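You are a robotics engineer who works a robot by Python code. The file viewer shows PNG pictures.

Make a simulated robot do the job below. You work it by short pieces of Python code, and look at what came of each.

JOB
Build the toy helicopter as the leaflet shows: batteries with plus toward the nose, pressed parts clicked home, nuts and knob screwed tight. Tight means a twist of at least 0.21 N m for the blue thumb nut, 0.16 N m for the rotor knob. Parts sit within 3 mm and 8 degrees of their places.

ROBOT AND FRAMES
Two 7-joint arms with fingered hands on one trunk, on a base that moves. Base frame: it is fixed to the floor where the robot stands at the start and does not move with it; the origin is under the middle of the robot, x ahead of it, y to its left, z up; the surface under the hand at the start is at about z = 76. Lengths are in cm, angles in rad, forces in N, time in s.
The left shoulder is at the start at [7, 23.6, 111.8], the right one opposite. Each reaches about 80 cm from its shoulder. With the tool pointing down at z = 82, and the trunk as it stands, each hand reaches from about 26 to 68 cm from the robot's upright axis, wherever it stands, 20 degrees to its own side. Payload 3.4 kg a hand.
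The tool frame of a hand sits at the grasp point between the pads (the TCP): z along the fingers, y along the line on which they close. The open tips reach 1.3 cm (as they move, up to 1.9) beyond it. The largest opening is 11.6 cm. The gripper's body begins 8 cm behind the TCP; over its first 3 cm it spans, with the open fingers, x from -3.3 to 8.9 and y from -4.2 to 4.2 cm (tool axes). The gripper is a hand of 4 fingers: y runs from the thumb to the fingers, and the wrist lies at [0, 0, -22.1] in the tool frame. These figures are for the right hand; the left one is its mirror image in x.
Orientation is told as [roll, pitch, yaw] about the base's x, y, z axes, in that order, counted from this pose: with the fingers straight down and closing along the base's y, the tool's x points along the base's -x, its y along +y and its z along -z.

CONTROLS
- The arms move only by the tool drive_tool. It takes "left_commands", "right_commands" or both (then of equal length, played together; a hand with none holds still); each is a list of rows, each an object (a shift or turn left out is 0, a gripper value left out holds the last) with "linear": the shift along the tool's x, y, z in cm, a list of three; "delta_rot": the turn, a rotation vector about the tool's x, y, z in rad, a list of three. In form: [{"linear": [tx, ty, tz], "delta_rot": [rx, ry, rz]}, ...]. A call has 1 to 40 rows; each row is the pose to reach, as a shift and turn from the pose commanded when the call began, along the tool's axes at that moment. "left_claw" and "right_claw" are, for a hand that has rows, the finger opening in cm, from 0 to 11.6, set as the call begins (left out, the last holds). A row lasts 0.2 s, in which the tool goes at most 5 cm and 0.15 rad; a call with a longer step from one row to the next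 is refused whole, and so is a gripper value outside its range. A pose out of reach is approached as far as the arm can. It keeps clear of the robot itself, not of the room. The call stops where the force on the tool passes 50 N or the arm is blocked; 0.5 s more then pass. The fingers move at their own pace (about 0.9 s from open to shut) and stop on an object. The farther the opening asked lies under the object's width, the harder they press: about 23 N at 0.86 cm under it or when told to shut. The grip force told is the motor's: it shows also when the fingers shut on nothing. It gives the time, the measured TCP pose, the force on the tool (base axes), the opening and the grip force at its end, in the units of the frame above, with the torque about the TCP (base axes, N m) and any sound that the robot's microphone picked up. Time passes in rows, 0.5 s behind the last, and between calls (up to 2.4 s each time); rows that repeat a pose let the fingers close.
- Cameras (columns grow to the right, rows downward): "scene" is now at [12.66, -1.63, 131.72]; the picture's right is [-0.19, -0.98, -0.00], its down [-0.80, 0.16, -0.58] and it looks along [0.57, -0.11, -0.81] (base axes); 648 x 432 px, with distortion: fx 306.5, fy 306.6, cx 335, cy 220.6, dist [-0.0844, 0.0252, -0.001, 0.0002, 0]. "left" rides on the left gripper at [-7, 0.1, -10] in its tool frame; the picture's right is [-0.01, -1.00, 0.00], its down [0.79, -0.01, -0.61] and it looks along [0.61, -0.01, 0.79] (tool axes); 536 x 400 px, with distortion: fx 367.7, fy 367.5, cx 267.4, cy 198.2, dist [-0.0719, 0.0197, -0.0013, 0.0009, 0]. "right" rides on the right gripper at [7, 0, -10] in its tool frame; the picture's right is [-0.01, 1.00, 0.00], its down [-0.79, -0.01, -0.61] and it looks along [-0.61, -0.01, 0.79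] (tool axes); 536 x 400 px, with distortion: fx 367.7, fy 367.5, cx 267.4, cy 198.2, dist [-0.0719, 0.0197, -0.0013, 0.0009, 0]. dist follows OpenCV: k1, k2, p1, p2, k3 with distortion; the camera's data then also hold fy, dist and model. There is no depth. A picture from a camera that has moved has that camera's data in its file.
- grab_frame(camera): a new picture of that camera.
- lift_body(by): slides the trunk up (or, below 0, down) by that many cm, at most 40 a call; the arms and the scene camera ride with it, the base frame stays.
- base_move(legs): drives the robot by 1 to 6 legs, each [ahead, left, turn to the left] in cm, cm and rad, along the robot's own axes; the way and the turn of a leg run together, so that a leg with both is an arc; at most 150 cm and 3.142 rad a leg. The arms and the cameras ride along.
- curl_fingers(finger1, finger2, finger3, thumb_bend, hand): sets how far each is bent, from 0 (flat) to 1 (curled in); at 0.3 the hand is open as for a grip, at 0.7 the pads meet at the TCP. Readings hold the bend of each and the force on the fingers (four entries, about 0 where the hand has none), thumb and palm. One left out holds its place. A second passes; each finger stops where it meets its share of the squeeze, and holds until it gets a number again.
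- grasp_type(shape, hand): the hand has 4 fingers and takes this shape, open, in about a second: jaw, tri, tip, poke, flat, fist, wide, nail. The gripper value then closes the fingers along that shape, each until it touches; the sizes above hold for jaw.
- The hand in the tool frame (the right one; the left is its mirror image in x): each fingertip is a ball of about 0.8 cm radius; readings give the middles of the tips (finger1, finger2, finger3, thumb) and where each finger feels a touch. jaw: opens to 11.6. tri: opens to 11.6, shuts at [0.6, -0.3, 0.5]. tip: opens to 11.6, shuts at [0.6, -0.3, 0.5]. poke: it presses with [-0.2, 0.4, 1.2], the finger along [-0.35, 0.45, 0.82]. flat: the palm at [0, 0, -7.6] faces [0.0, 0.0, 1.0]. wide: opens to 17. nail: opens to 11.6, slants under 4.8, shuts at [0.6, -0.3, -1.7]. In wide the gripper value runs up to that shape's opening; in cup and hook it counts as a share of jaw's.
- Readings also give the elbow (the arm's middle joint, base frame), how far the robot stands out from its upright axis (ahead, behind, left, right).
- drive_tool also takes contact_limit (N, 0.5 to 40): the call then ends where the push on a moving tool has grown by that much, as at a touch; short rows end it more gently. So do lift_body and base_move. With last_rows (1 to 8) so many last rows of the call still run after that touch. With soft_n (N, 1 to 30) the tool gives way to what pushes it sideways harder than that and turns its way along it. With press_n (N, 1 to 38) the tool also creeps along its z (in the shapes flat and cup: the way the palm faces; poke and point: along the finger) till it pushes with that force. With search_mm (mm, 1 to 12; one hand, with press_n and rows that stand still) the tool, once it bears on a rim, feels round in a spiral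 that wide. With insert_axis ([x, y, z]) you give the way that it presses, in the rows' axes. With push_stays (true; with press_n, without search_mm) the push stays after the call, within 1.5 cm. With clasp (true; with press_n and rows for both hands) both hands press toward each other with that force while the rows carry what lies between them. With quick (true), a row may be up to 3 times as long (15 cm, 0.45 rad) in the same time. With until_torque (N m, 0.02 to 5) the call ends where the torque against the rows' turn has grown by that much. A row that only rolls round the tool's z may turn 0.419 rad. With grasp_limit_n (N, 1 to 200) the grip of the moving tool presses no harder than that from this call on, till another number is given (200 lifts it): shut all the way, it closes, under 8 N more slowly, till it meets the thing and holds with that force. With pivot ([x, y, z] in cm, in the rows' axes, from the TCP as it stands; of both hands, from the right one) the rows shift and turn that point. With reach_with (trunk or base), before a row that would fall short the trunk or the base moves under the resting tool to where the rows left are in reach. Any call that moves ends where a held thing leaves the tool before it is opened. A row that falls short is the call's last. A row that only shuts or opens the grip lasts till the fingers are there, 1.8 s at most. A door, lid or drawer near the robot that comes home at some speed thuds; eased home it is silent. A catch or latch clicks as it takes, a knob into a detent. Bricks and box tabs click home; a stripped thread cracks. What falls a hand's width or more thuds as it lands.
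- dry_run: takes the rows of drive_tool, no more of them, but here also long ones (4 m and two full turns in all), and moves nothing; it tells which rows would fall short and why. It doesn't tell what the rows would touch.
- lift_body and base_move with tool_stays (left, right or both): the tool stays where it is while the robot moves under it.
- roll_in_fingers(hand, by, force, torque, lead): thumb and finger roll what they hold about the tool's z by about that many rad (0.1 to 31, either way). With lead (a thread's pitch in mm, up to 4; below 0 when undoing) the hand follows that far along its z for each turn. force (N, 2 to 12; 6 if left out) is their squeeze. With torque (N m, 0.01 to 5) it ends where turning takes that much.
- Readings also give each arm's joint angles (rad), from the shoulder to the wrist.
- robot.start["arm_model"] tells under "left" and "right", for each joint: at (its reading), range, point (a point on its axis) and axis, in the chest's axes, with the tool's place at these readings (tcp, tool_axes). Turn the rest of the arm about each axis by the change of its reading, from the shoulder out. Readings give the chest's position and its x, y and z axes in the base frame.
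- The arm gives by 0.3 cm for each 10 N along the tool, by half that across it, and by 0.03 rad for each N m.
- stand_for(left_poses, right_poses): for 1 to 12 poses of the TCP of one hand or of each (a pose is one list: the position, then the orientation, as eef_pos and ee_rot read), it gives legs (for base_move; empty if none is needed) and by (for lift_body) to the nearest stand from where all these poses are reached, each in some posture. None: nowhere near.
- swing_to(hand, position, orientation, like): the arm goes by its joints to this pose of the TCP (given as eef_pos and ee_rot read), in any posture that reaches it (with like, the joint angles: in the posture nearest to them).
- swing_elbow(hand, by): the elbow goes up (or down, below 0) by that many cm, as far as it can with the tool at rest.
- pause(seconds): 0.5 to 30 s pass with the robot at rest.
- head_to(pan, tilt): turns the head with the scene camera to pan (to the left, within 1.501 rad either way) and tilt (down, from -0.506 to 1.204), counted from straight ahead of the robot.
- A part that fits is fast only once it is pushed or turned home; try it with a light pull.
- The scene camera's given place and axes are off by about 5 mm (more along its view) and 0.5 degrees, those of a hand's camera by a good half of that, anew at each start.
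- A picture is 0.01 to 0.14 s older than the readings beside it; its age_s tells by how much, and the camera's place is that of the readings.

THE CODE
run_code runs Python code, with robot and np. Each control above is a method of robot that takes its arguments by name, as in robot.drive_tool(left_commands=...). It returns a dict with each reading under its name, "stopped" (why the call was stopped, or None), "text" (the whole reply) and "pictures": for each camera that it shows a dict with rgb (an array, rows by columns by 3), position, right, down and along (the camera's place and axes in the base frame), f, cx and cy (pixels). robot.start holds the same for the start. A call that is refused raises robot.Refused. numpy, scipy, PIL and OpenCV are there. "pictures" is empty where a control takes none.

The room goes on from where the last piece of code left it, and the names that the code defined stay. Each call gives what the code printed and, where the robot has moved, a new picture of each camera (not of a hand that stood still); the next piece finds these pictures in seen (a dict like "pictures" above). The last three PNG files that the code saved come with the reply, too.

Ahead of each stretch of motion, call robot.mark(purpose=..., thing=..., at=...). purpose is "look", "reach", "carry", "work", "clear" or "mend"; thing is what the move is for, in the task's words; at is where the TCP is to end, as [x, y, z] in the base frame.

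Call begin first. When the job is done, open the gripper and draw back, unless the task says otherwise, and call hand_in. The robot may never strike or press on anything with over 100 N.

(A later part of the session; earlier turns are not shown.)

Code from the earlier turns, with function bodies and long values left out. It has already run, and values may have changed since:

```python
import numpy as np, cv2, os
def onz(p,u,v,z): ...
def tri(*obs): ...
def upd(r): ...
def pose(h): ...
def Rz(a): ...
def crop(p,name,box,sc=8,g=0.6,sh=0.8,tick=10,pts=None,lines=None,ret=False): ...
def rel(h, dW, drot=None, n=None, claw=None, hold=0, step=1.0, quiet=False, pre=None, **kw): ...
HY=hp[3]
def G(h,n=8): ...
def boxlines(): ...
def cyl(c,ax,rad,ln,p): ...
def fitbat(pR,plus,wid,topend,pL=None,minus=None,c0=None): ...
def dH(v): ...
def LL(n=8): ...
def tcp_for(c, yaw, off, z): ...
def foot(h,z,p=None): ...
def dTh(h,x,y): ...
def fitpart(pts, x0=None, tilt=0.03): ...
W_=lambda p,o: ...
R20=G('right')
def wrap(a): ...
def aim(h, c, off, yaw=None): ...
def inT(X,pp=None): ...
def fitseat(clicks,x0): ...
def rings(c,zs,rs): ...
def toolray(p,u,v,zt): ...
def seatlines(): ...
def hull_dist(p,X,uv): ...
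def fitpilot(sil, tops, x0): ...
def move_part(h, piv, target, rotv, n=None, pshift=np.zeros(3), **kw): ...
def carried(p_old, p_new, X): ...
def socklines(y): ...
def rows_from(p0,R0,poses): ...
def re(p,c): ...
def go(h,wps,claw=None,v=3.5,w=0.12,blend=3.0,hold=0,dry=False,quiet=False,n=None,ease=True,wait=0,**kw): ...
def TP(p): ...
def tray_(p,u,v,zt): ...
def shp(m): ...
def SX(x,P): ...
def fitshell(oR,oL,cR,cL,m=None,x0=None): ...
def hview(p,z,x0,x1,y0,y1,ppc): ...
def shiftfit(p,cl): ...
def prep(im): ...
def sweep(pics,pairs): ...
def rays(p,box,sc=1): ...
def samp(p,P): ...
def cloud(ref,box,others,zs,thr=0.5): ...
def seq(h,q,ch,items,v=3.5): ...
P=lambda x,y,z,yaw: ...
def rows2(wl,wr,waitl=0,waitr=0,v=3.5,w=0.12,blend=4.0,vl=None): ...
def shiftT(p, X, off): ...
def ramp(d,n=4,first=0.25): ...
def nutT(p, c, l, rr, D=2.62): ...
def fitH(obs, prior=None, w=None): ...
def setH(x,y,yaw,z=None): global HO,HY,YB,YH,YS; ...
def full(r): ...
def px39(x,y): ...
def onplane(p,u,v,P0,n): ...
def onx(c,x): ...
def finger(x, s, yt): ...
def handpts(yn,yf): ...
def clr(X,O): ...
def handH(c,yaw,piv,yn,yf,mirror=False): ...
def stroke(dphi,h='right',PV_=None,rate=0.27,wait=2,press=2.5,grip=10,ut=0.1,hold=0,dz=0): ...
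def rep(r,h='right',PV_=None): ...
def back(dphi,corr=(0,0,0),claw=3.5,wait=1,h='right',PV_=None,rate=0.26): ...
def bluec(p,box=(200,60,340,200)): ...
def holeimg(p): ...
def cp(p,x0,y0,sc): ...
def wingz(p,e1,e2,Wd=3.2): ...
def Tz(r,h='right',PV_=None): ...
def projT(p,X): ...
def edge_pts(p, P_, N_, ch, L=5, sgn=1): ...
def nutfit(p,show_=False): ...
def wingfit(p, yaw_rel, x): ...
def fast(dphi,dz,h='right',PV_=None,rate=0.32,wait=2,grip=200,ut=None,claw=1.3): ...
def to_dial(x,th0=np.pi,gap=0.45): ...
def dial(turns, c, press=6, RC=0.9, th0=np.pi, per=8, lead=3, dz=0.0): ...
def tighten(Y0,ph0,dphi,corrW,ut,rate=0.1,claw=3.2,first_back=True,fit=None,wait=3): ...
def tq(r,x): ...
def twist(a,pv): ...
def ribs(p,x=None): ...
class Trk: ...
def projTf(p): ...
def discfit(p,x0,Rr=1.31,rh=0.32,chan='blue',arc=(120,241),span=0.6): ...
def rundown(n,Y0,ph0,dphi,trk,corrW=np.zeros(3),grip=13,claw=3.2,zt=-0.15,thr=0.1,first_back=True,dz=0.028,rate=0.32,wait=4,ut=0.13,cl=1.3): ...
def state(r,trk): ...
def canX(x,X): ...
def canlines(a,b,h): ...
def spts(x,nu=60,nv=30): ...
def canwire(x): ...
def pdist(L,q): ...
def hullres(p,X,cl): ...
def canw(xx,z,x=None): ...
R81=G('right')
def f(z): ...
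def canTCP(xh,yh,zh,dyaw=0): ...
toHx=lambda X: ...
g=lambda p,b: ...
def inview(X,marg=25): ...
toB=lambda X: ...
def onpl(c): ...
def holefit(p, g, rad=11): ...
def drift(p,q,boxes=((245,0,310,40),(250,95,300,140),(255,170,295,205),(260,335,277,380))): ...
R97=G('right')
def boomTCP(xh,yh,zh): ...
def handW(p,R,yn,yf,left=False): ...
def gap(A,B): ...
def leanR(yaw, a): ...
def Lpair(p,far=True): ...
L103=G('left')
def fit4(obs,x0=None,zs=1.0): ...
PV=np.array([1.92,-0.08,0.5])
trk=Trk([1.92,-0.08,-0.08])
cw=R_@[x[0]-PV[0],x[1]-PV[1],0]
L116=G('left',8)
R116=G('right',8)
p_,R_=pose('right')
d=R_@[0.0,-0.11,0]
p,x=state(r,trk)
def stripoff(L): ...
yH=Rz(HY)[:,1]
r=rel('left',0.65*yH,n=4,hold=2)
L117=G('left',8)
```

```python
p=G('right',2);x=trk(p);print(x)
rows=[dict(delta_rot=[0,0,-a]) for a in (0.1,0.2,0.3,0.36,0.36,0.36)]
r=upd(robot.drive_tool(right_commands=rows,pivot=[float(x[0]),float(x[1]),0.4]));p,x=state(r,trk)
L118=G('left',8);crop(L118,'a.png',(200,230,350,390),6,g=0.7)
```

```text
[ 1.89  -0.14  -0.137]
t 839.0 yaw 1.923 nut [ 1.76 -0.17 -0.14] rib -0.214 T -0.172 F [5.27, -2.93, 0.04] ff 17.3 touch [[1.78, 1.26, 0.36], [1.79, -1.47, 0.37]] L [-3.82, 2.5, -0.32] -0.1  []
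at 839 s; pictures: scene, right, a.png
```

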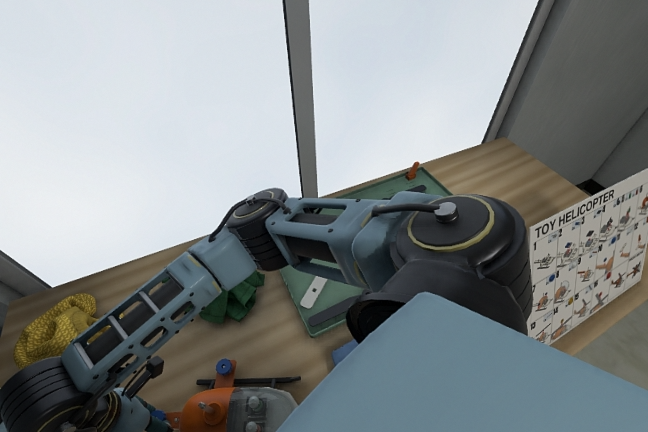

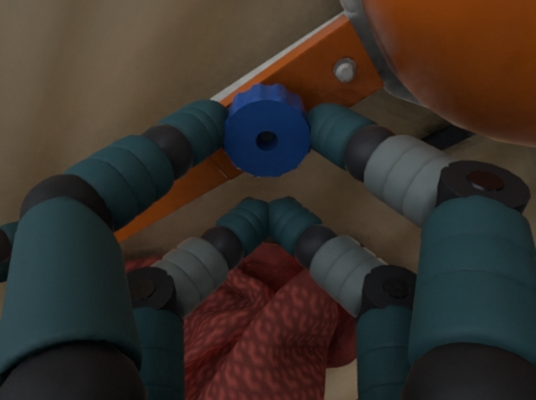

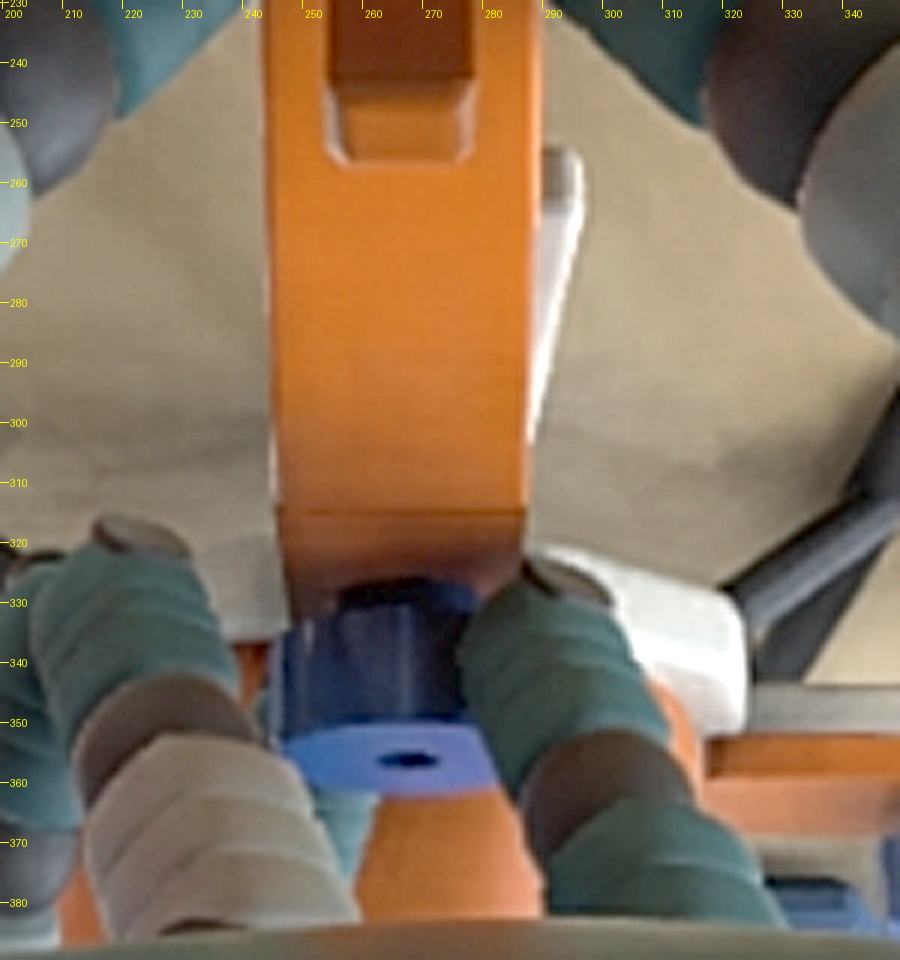

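```python
p_,R_=pose('right');cw=R_@[x[0]-PV[0],x[1]-PV[1],0]+0.15*yH
r=back(-1.25,corr=R_.T@cw,claw=3.2,rate=0.3,wait=2)
p,x=state(r,trk)
L119=G('left',4);crop(L119,'a.png',(200,230,350,390),6,g=0.7)
```

```text
t 842.4 yaw 0.679 nut [ 2.   -0.23 -0.12] rib 0.119 T -0.014 F None ff 0.1 touch None L None -0.04  []
at 842 s; pictures: scene, right, a.png
```

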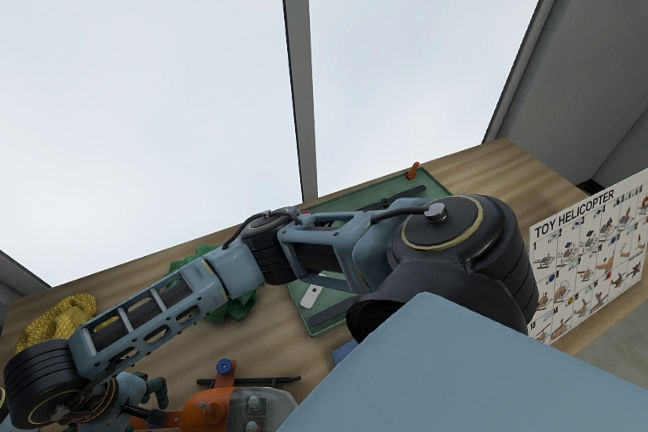

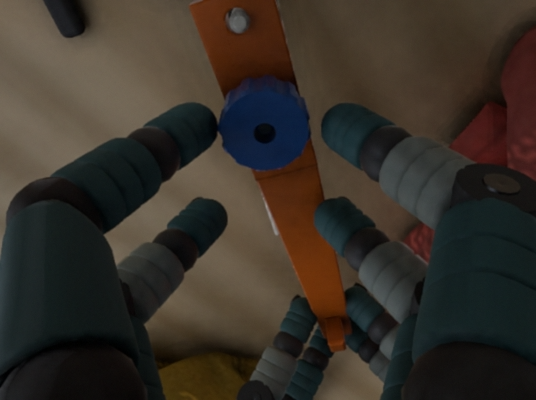

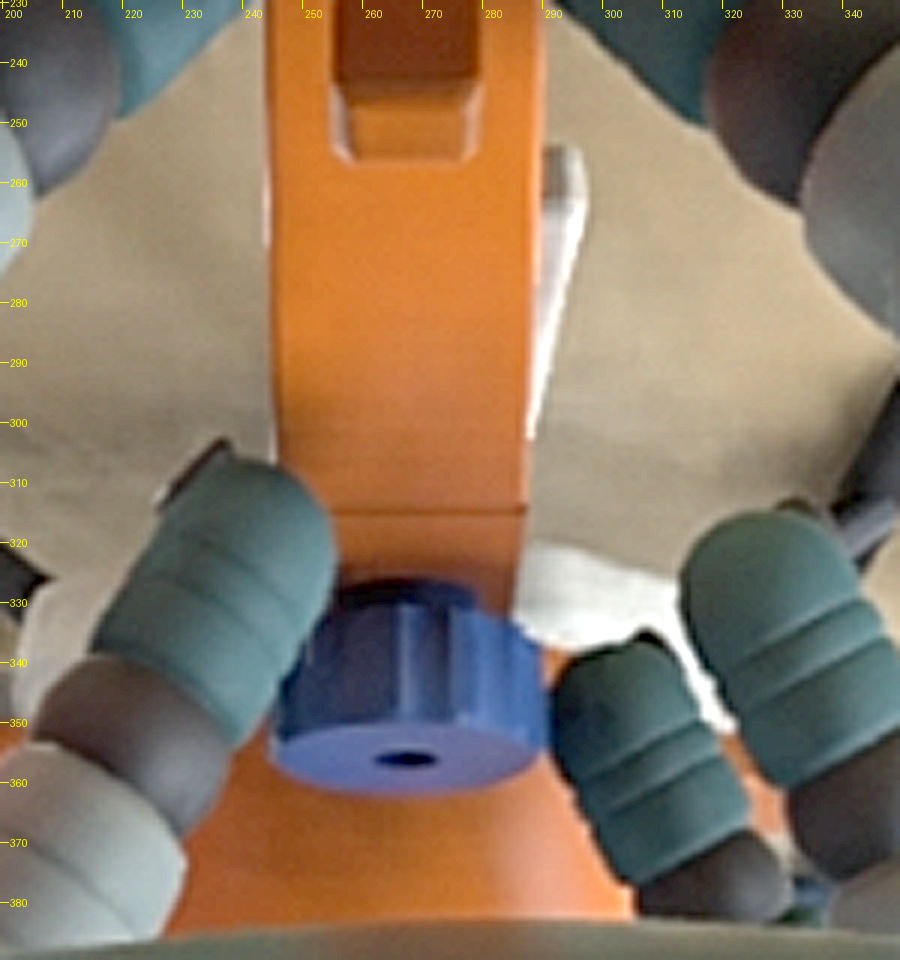

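```python
c=[x[0]-1.92,x[1]+0.08,0]
rows=[dict(linear=c)]*7+[dict(linear=c,delta_rot=[0,0,-a]) for a in (0.14,0.28,0.42,0.56,0.56,0.56)]
r=upd(robot.drive_tool(right_commands=rows,right_claw=0,grasp_limit_n=18,pivot=[1.9,-0.08,0.4]));p,x=state(r,trk)
L120=G('left',4);crop(L120,'a.png',(200,230,350,390),6,g=0.7)
```

```text
t 845.0 yaw 1.239 nut [ 1.91 -0.14 -0.12] rib 0.195 T -0.064 F [0.17, -0.11, -0.28] ff 16.9 touch [[1.88, 1.23, 0.39], [1.91, -1.42, 0.34]] L [-0.85, -0.14, -0.89] -0.05  []
at 845 s; pictures: scene, right, a.png
```

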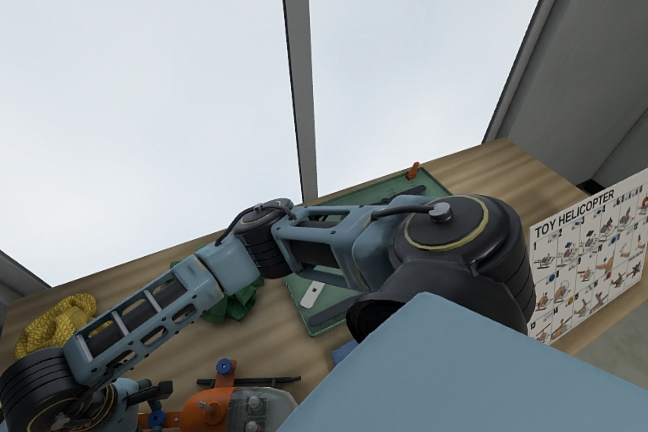

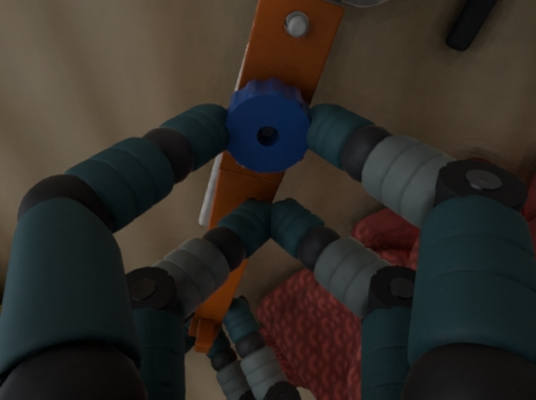

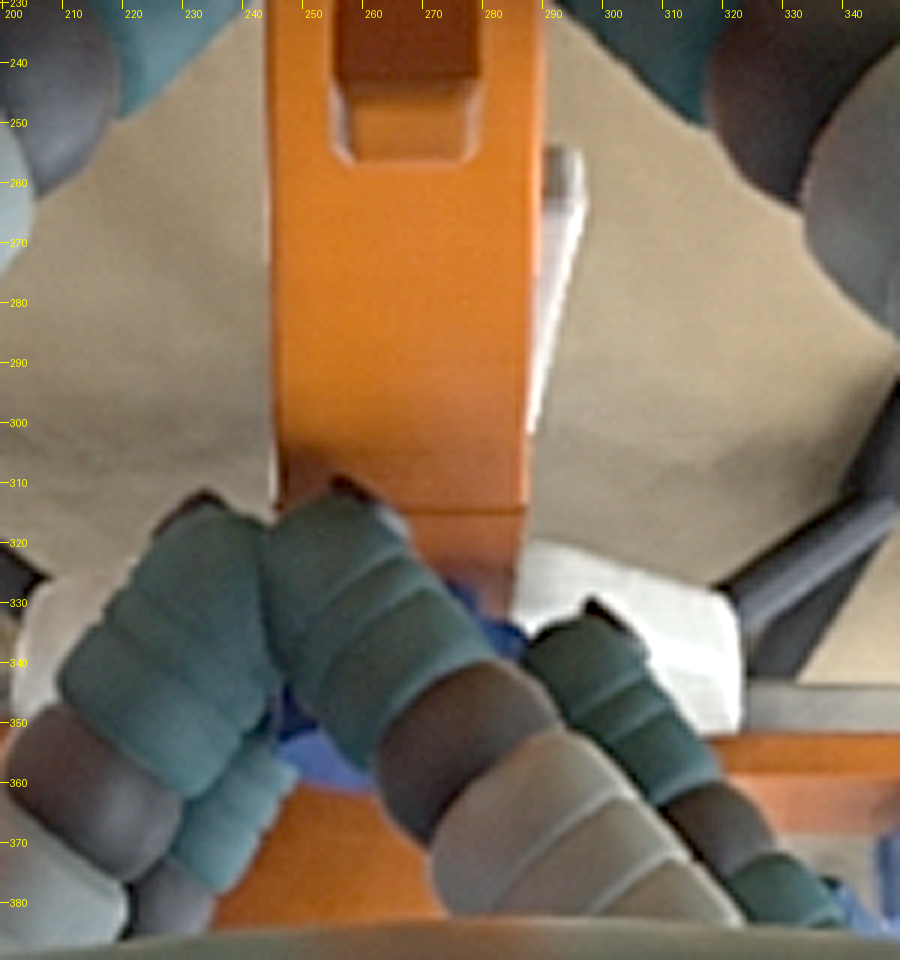

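```python
rows=[dict(delta_rot=[0,0,-a]) for a in (0.14,0.28,0.42,0.5,0.5,0.5,0.5,0.5)]
pl,Rl=pose('left');dl=Rl.T@(0.45*yH)
rl=[dict(linear=list(map(float,dl*k))) for k in (0,0,0.25,0.5,0.75,1,1,1)]
r=upd(robot.drive_tool(right_commands=rows,left_commands=rl,pivot=[float(x[0]),float(x[1]),0.4])) if False else upd(robot.drive_tool(right_commands=rows[:4],pivot=[float(x[0]),float(x[1]),0.4]))
p,x=state(r,trk)
r=rel('left',0.45*yH,n=3,hold=2);print(r.get('left_mean force'),r.get('right_mean force'),tq(r,x))
L121=G('left',4);crop(L121,'a.png',(200,230,350,390),6,g=0.7)
```

```text
t 846.3 yaw 1.741 nut [ 1.9  -0.15 -0.12] rib 0.164 T -0.019 F None ff 16.9 touch [[1.9, 1.22, 0.43], [2.0, -1.45, 0.26]] L None -0.02  []
left pos [59.3, 25.15, 79.88] rot [-0.003, 0.248, 0.953] F [-0.7, 0.1, -1.0] T [0.03, 0.04, -0.04] w 0.02 gf 12.3
  t 847.3 stopped: None ["left joints allow a turn about the tool's z of: [2.618, -3.316]"]
  tips [[-1.96, 0.69, 0.5], [1.95, 1.58, 0.47], [1.93, -1.25, 0.38], [-2.02, -0.29, 0.39]] ff [0.0, 11.8, 11.0, 0.0, 0.0, 0.0]
[-0.44, -0.28, -0.06] [1.28, 1.25, 0.18] -0.02945499726410277
at 847 s; pictures: scene, right, left, a.png
```

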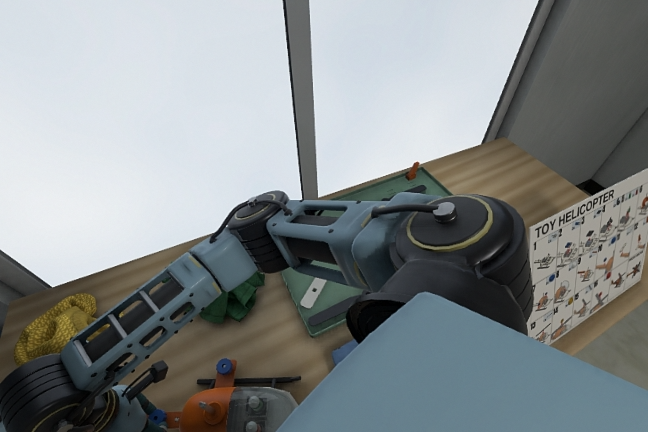

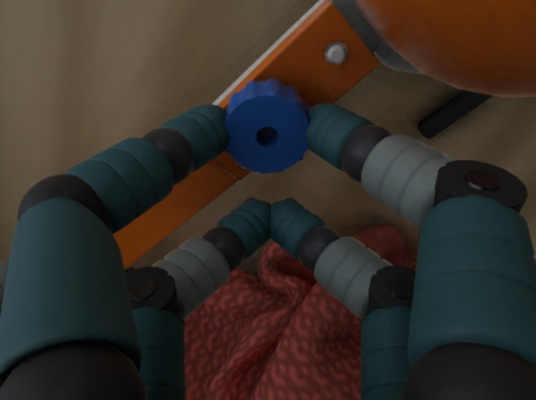

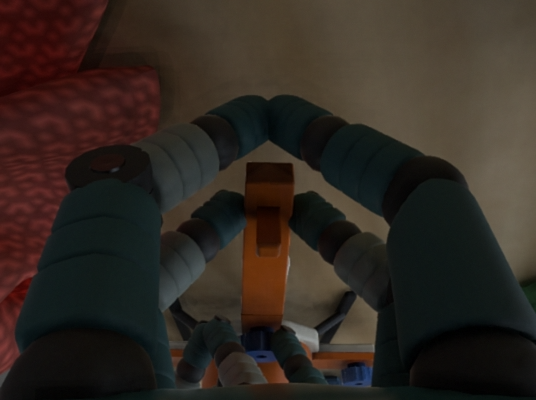

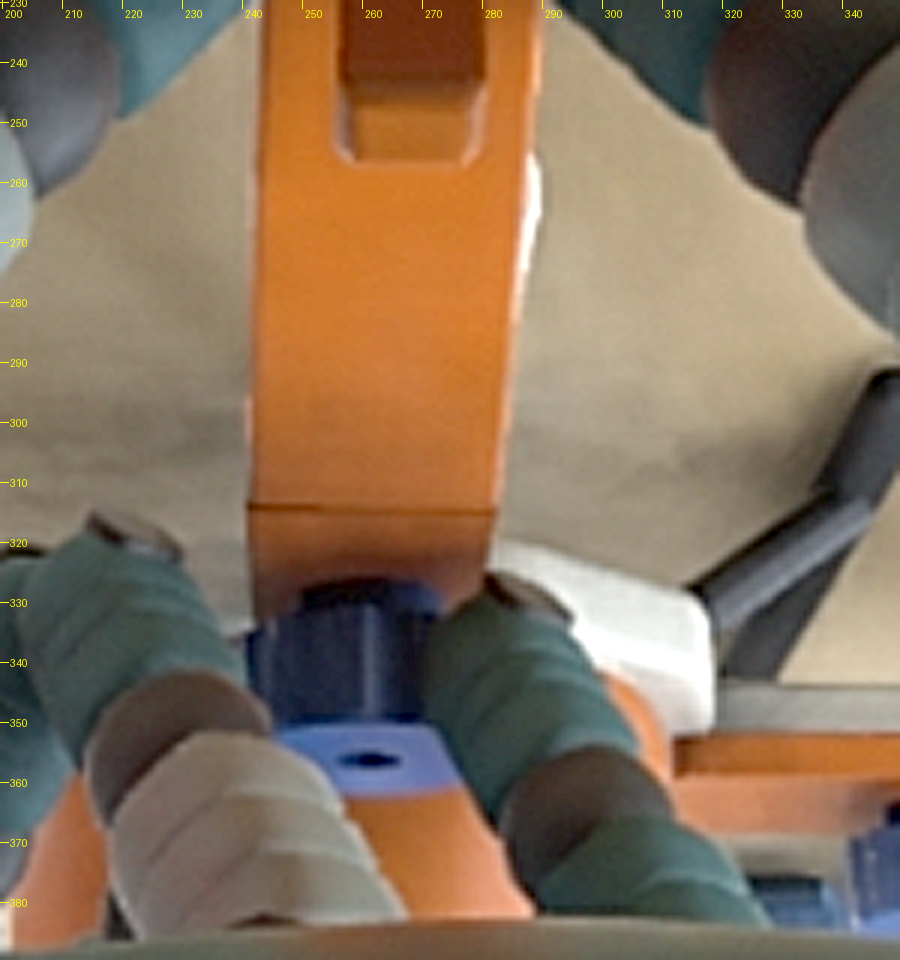

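```python
r=rel('left',0.14*yH,n=1,quiet=True)
robot.mark(purpose='work',thing='blue thumb nut (tail)',at=[float(v) for v in pose('right')[0]])
def sview(L,name='a.png'): crop(L,name,(225,235,315,325),9,g=0.7)
L122=G('left',4);sview(L122,'a.png')
rows=[dict(delta_rot=[0,0,a]) for a in (0.12,0.26,0.4,0.54,0.68,0.8,0.8,0.8)]
r=upd(robot.drive_tool(right_commands=rows,right_claw=0,grasp_limit_n=200,pivot=[1.9,-0.12,0.4]));p,x=state(r,trk)
L123=G('left',4);sview(L123,'b.png')
```

```text
t 849.6 yaw 0.941 nut [ 1.91 -0.16 -0.12] rib 0.073 T 0.105 F [-1.38, -0.73, 0.35] ff 21.5 touch [[1.85, 1.17, 0.39], [1.91, -1.42, 0.29]] L [-0.25, -0.25, -1.24] -0.08  []
at 850 s; pictures: scene, right, a.png, b.png
```

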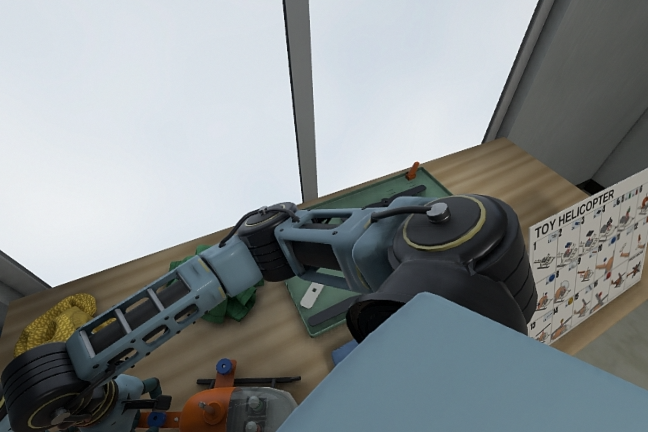

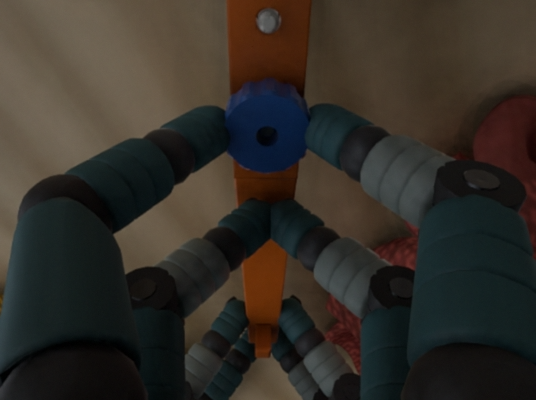

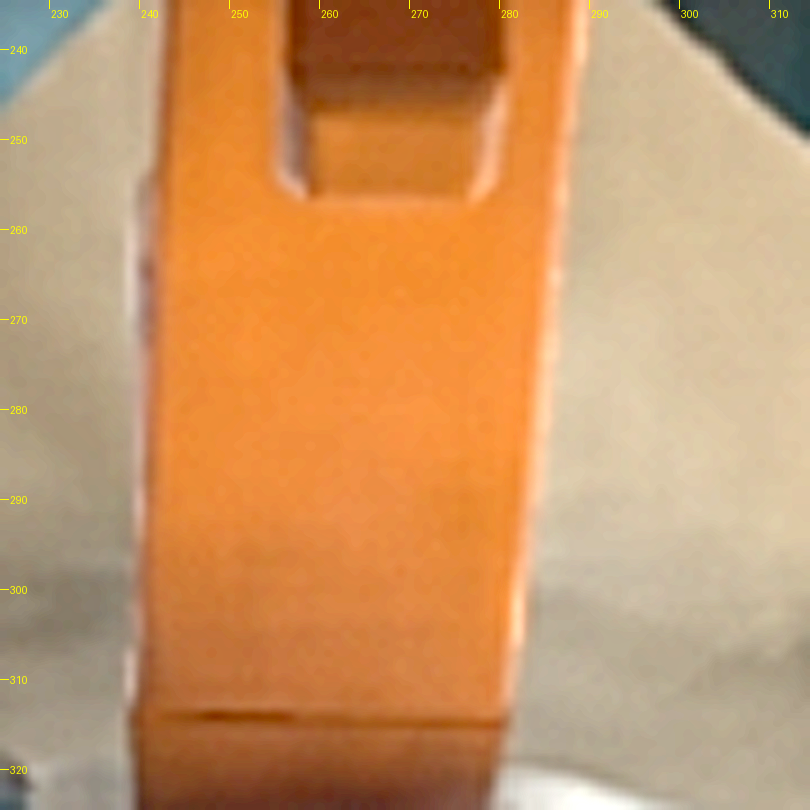

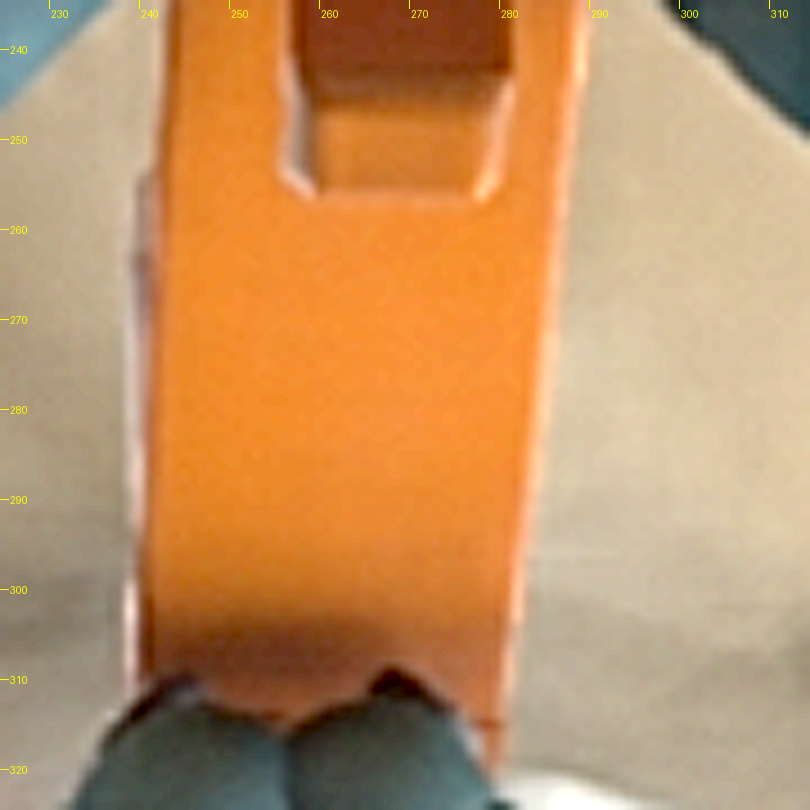

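```python
robot.mark(purpose='mend',thing='tail boom (straighten)',at=[float(v) for v in pose('left')[0]-0.12*yH])
rows=[dict(delta_rot=[0,0,-a]) for a in (0.14,0.28,0.42,0.56,0.7)]
r=upd(robot.drive_tool(right_commands=rows,pivot=[1.9,-0.14,0.4]));p,x=state(r,trk)
L124=G('left',4);sview(L124,'a.png')
r=rel('left',-0.11*yH,n=1,quiet=True)
L125=G('left',4);sview(L125,'b.png')
```

```text
t 851.2 yaw 1.640 nut [ 1.92 -0.17 -0.15] rib 0.152 T -0.049 F None ff 22.2 touch [[1.84, 1.23, 0.41], [1.87, -1.38, 0.29]] L None -0.06  []
at 852 s; pictures: scene, right, a.png, b.png
```

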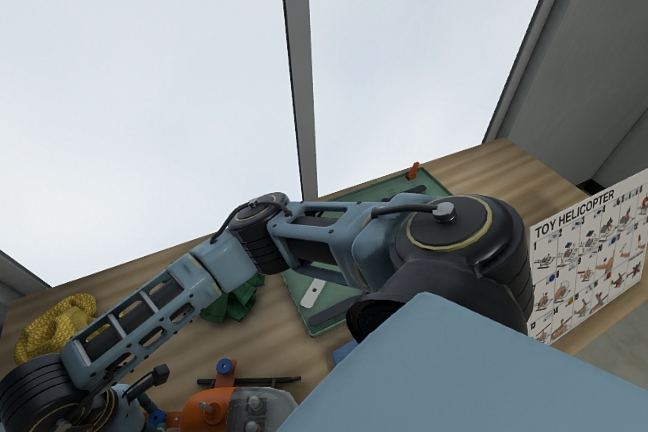

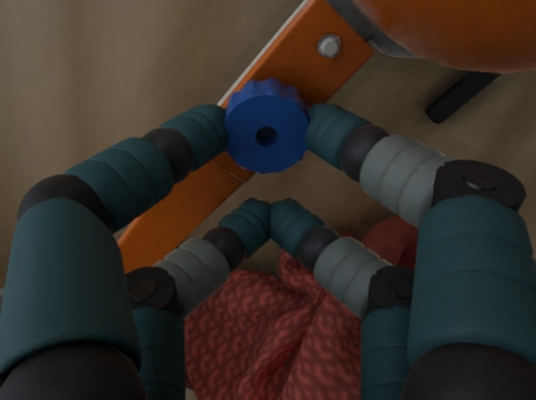

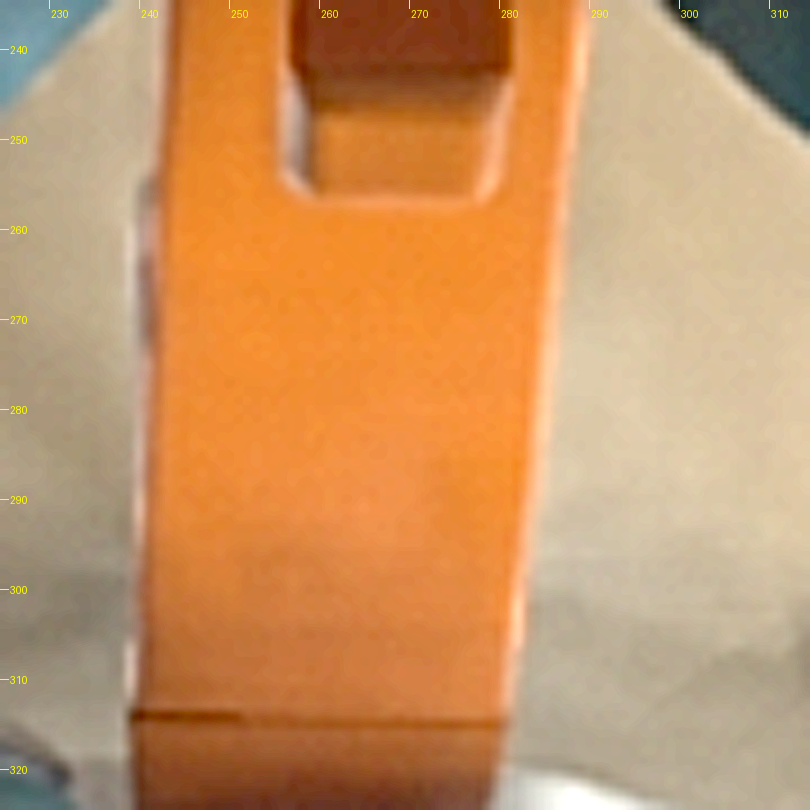

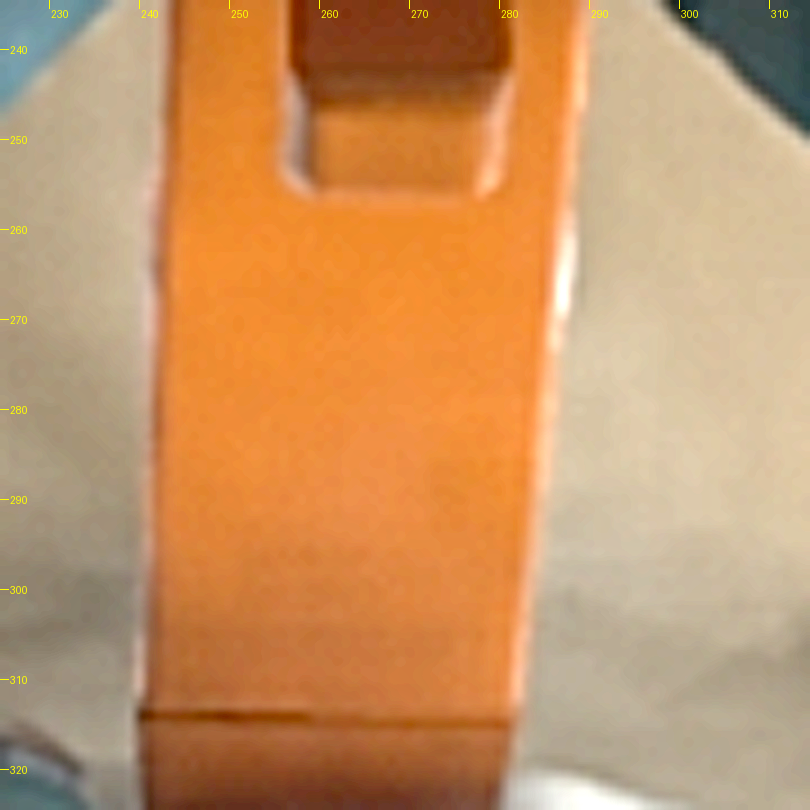

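```python
robot.mark(purpose='work',thing='blue thumb nut (tail)',at=[float(v) for v in pose('right')[0]])
rows=[dict(delta_rot=[0,0,a]) for a in (0.12,0.26,0.4,0.54,0.68,0.82,0.96,1.06,1.06,1.06,1.06)]
r=upd(robot.drive_tool(right_commands=rows,pivot=[1.91,-0.15,0.4]));p,x=state(r,trk)
L126=G('left',4);sview(L126,'a.png')
```

```text
t 854.8 yaw 0.587 nut [ 1.91 -0.17 -0.15] rib 0.024 T 0.244 F [-1.63, -1.06, 0.36] ff 23.2 touch [[1.82, 1.18, 0.41], [1.91, -1.42, 0.26]] L [2.01, 1.71, -1.24] -0.04  []
at 855 s; pictures: scene, right, a.png
```

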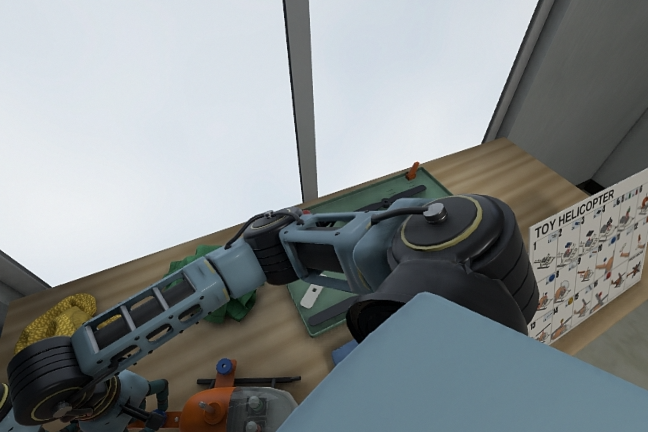

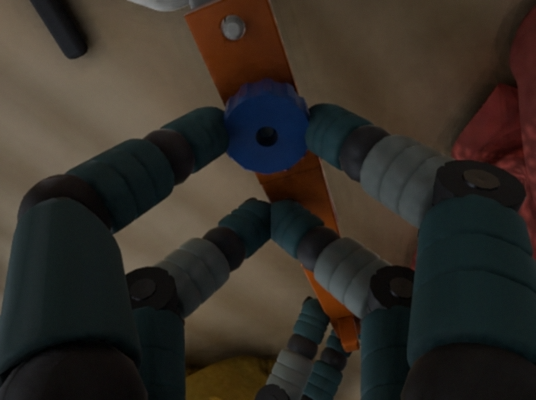

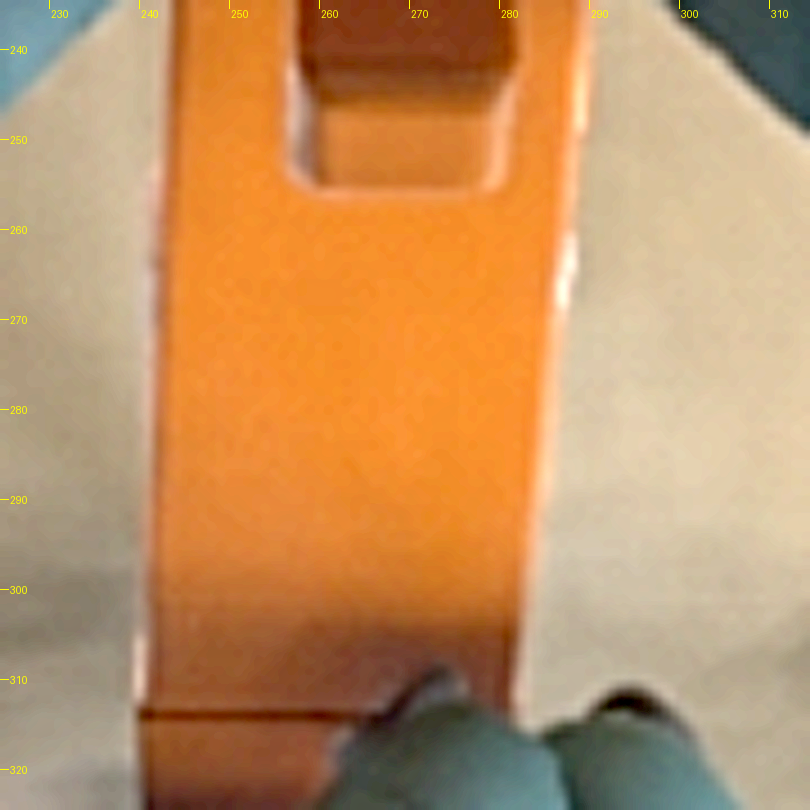

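```python
r=twist(0.1,x);p,x=state(r,trk);print(r['right_wrist_torque'])
L127=G('left',4);sview(L127,'a.png')
```

```text
t 856.2 yaw 0.483 nut [ 1.92 -0.16 -0.15] rib 0.004 T 0.242 F [-2.55, -0.89, -0.19] ff 23.7 touch [[1.7, 1.18, 0.45], [1.87, -1.4, 0.23]] L [2.04, 1.06, -1.34] -0.04  []
[0.01, -0.03, 0.23]
at 856 s; pictures: scene, right, a.png
```

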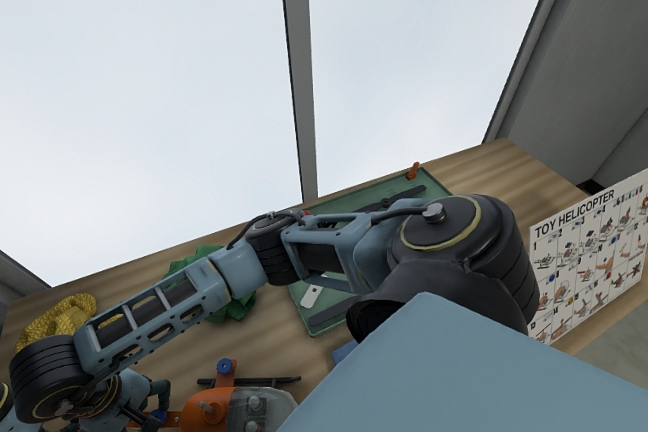

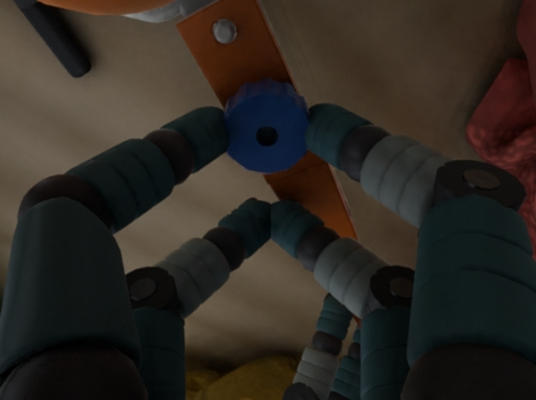

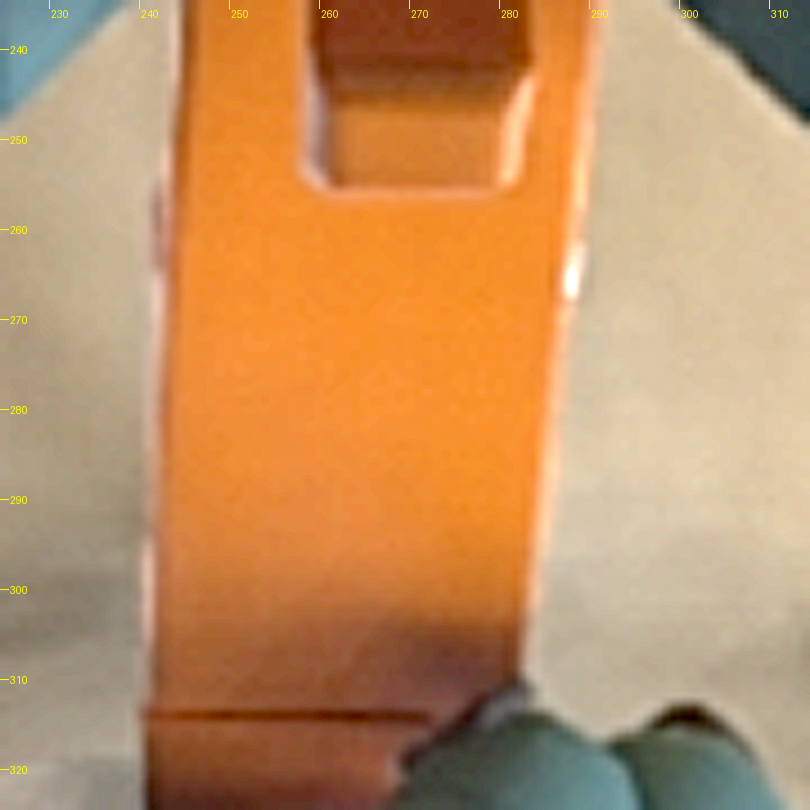

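```python
r=twist(0.08,x);p,x=state(r,trk);print(r['right_wrist_torque'])
```

```text
t 857.6 yaw 0.409 nut [ 1.92 -0.17 -0.15] rib -0.011 T 0.264 F [-2.72, -1.25, -0.03] ff 23.8 touch [[1.87, 1.11, 0.39], [1.92, -1.4, 0.36]] L [2.71, 1.07, -1.02] -0.01  []
[0.0, -0.01, 0.26]
at 858 s; pictures: scene, right
```

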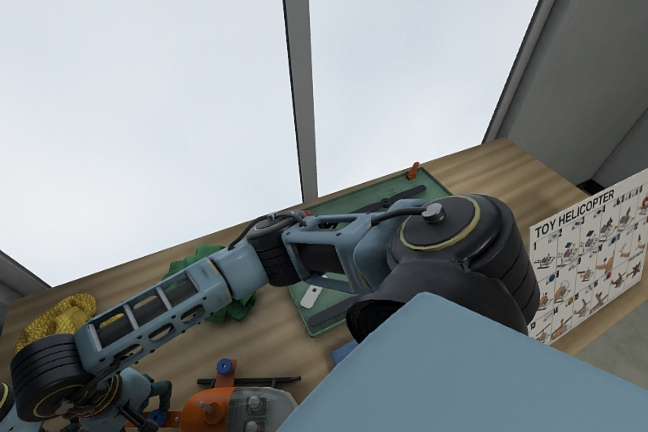

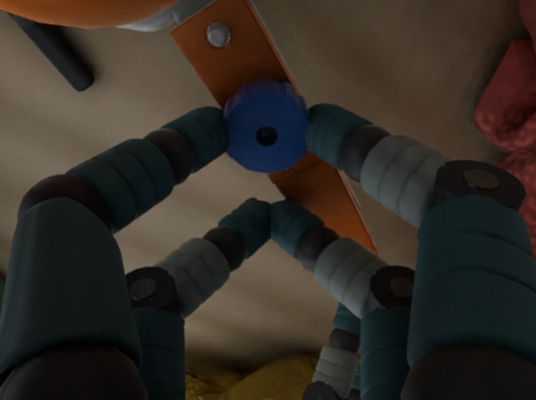

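```python
crop(R97,'a.png',(25,0,195,160),6.5);A_=cp(R97,25,0,6.5)
crop(R81,'b.png',(110,285,200,395),9);B_=cp(R81,110,285,9)
crop(R20,'c.png',(0,0,170,120),7);C_=cp(R20,0,0,7)
```

```text
at 858 s; pictures: a.png, b.png, c.png
```

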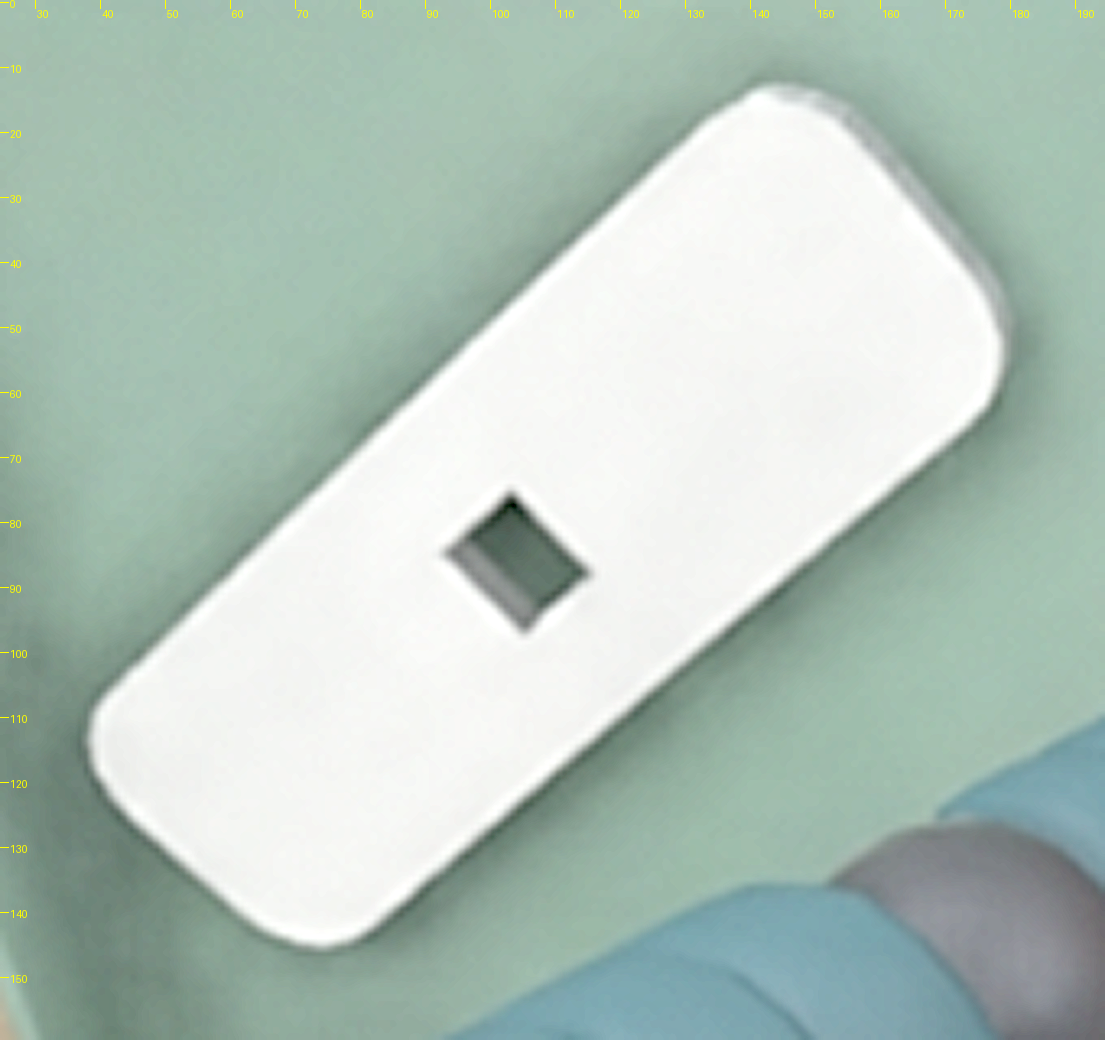

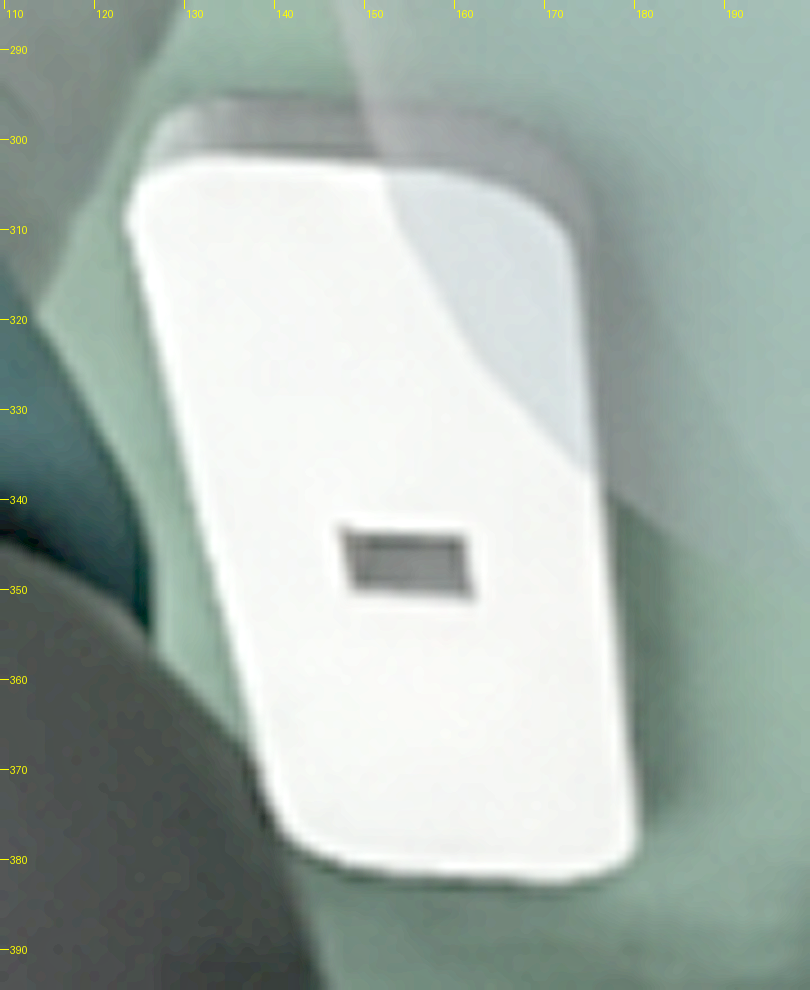

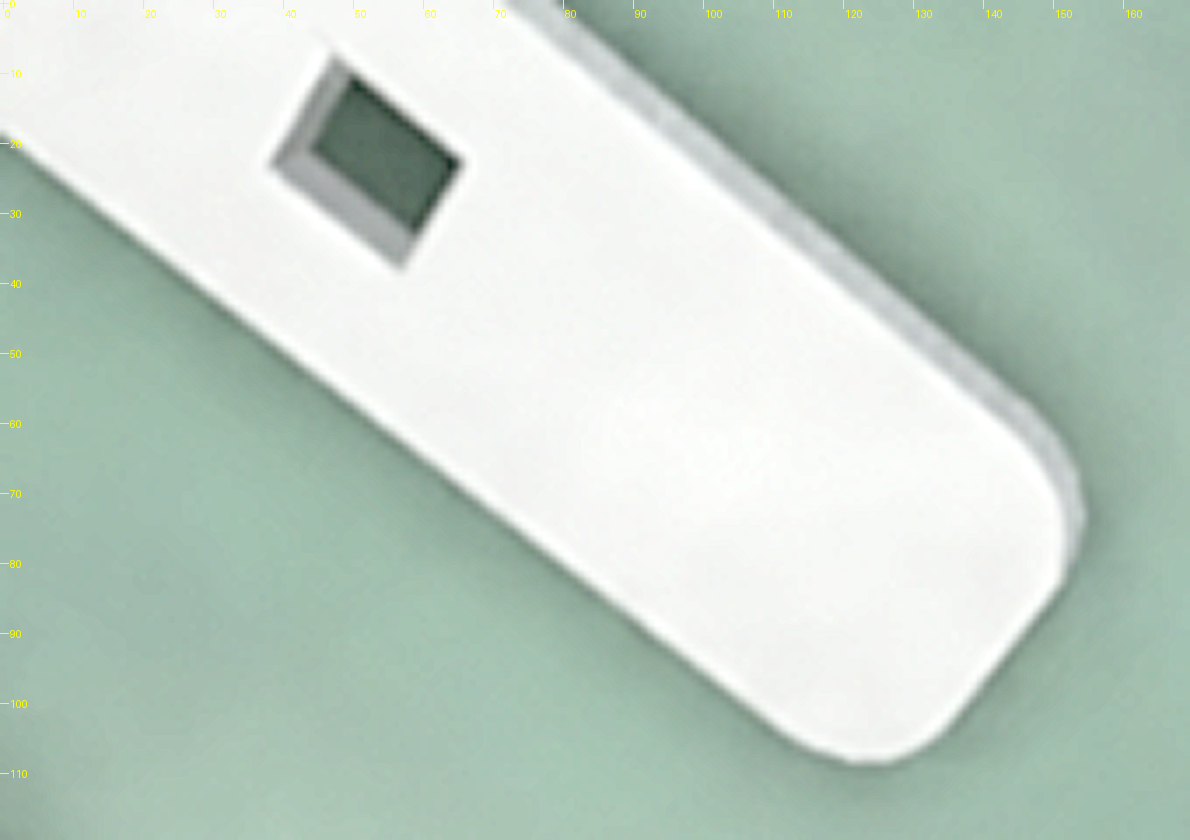

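```python
print(tri(A_(517,562),B_(408,566),C_(367,162)))
z=76.95
SC=onz(*A_(517,562),z);e=onz(*A_(140,668),z)-onz(*A_(700,128),z);SA=np.arctan2(e[1],e[0]);e2=onz(*A_(385,920),z)-onz(*A_(960,437),z);print(SC,SA,np.arctan2(e2[1],e2[0]))
toS=lambda X:(X-SC)@Rz(SA)
for c in ((511,489),(594,574),(525,635),(441,552),(140,668),(700,128),(385,920),(960,437),(190,868),(905,190)):print(c,toS(onz(*A_(*c),z)).round(2))
from scipy.optimize import brentq
X=onz(*B_(300,160),z);print('thick',z-brentq(lambda zz:toS(onz(*B_(300,100),zz))[0]-toS(X)[0],75,78))
X=onz(*C_(268,162),z);print([np.linalg.norm((onz(*C_(310,147),z-t)-X)[:2]).round(2) for t in (0.3,0.4,0.5,0.6)])
print('peg in left cam',np.linalg.norm(onz(L103,*A_.__call__(0,0)[1:],1)*0))
P1=onz(L103,249.4,119,80.4);P2=onz(L103,268.6,119,80.4);print(np.linalg.norm(P1-P2))
```

```text
(array([ 55.927, -22.099,  76.948]), [0.07, 0.05, 0.11])
[ 55.983 -22.156  76.95 ] 1.9966750601063672 1.9944793170613406
(511, 489) [-0.44 -0.43  0.  ]
(594, 574) [-0.44  0.46  0.  ]
(525, 635) [0.44 0.46 0.  ]
(441, 552) [ 0.44 -0.44  0.  ]
(140, 668) [ 3.36 -1.37  0.  ]
(700, 128) [-3.72 -1.37  0.  ]
(385, 920) [3.61 1.45 0.  ]
(960, 437) [-3.67  1.47  0.  ]
(190, 868) [4.63 0.04 0.  ]
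(905, 190) [-4.64 -0.13  0.  ]
thick 0.44755481559769805
[np.float64(0.13), np.float64(0.07), np.float64(0.02), np.float64(0.06)]
peg in left cam 0.0
0.7776481370662608
at 858 s; pictures: none, as the robot has not moved
```

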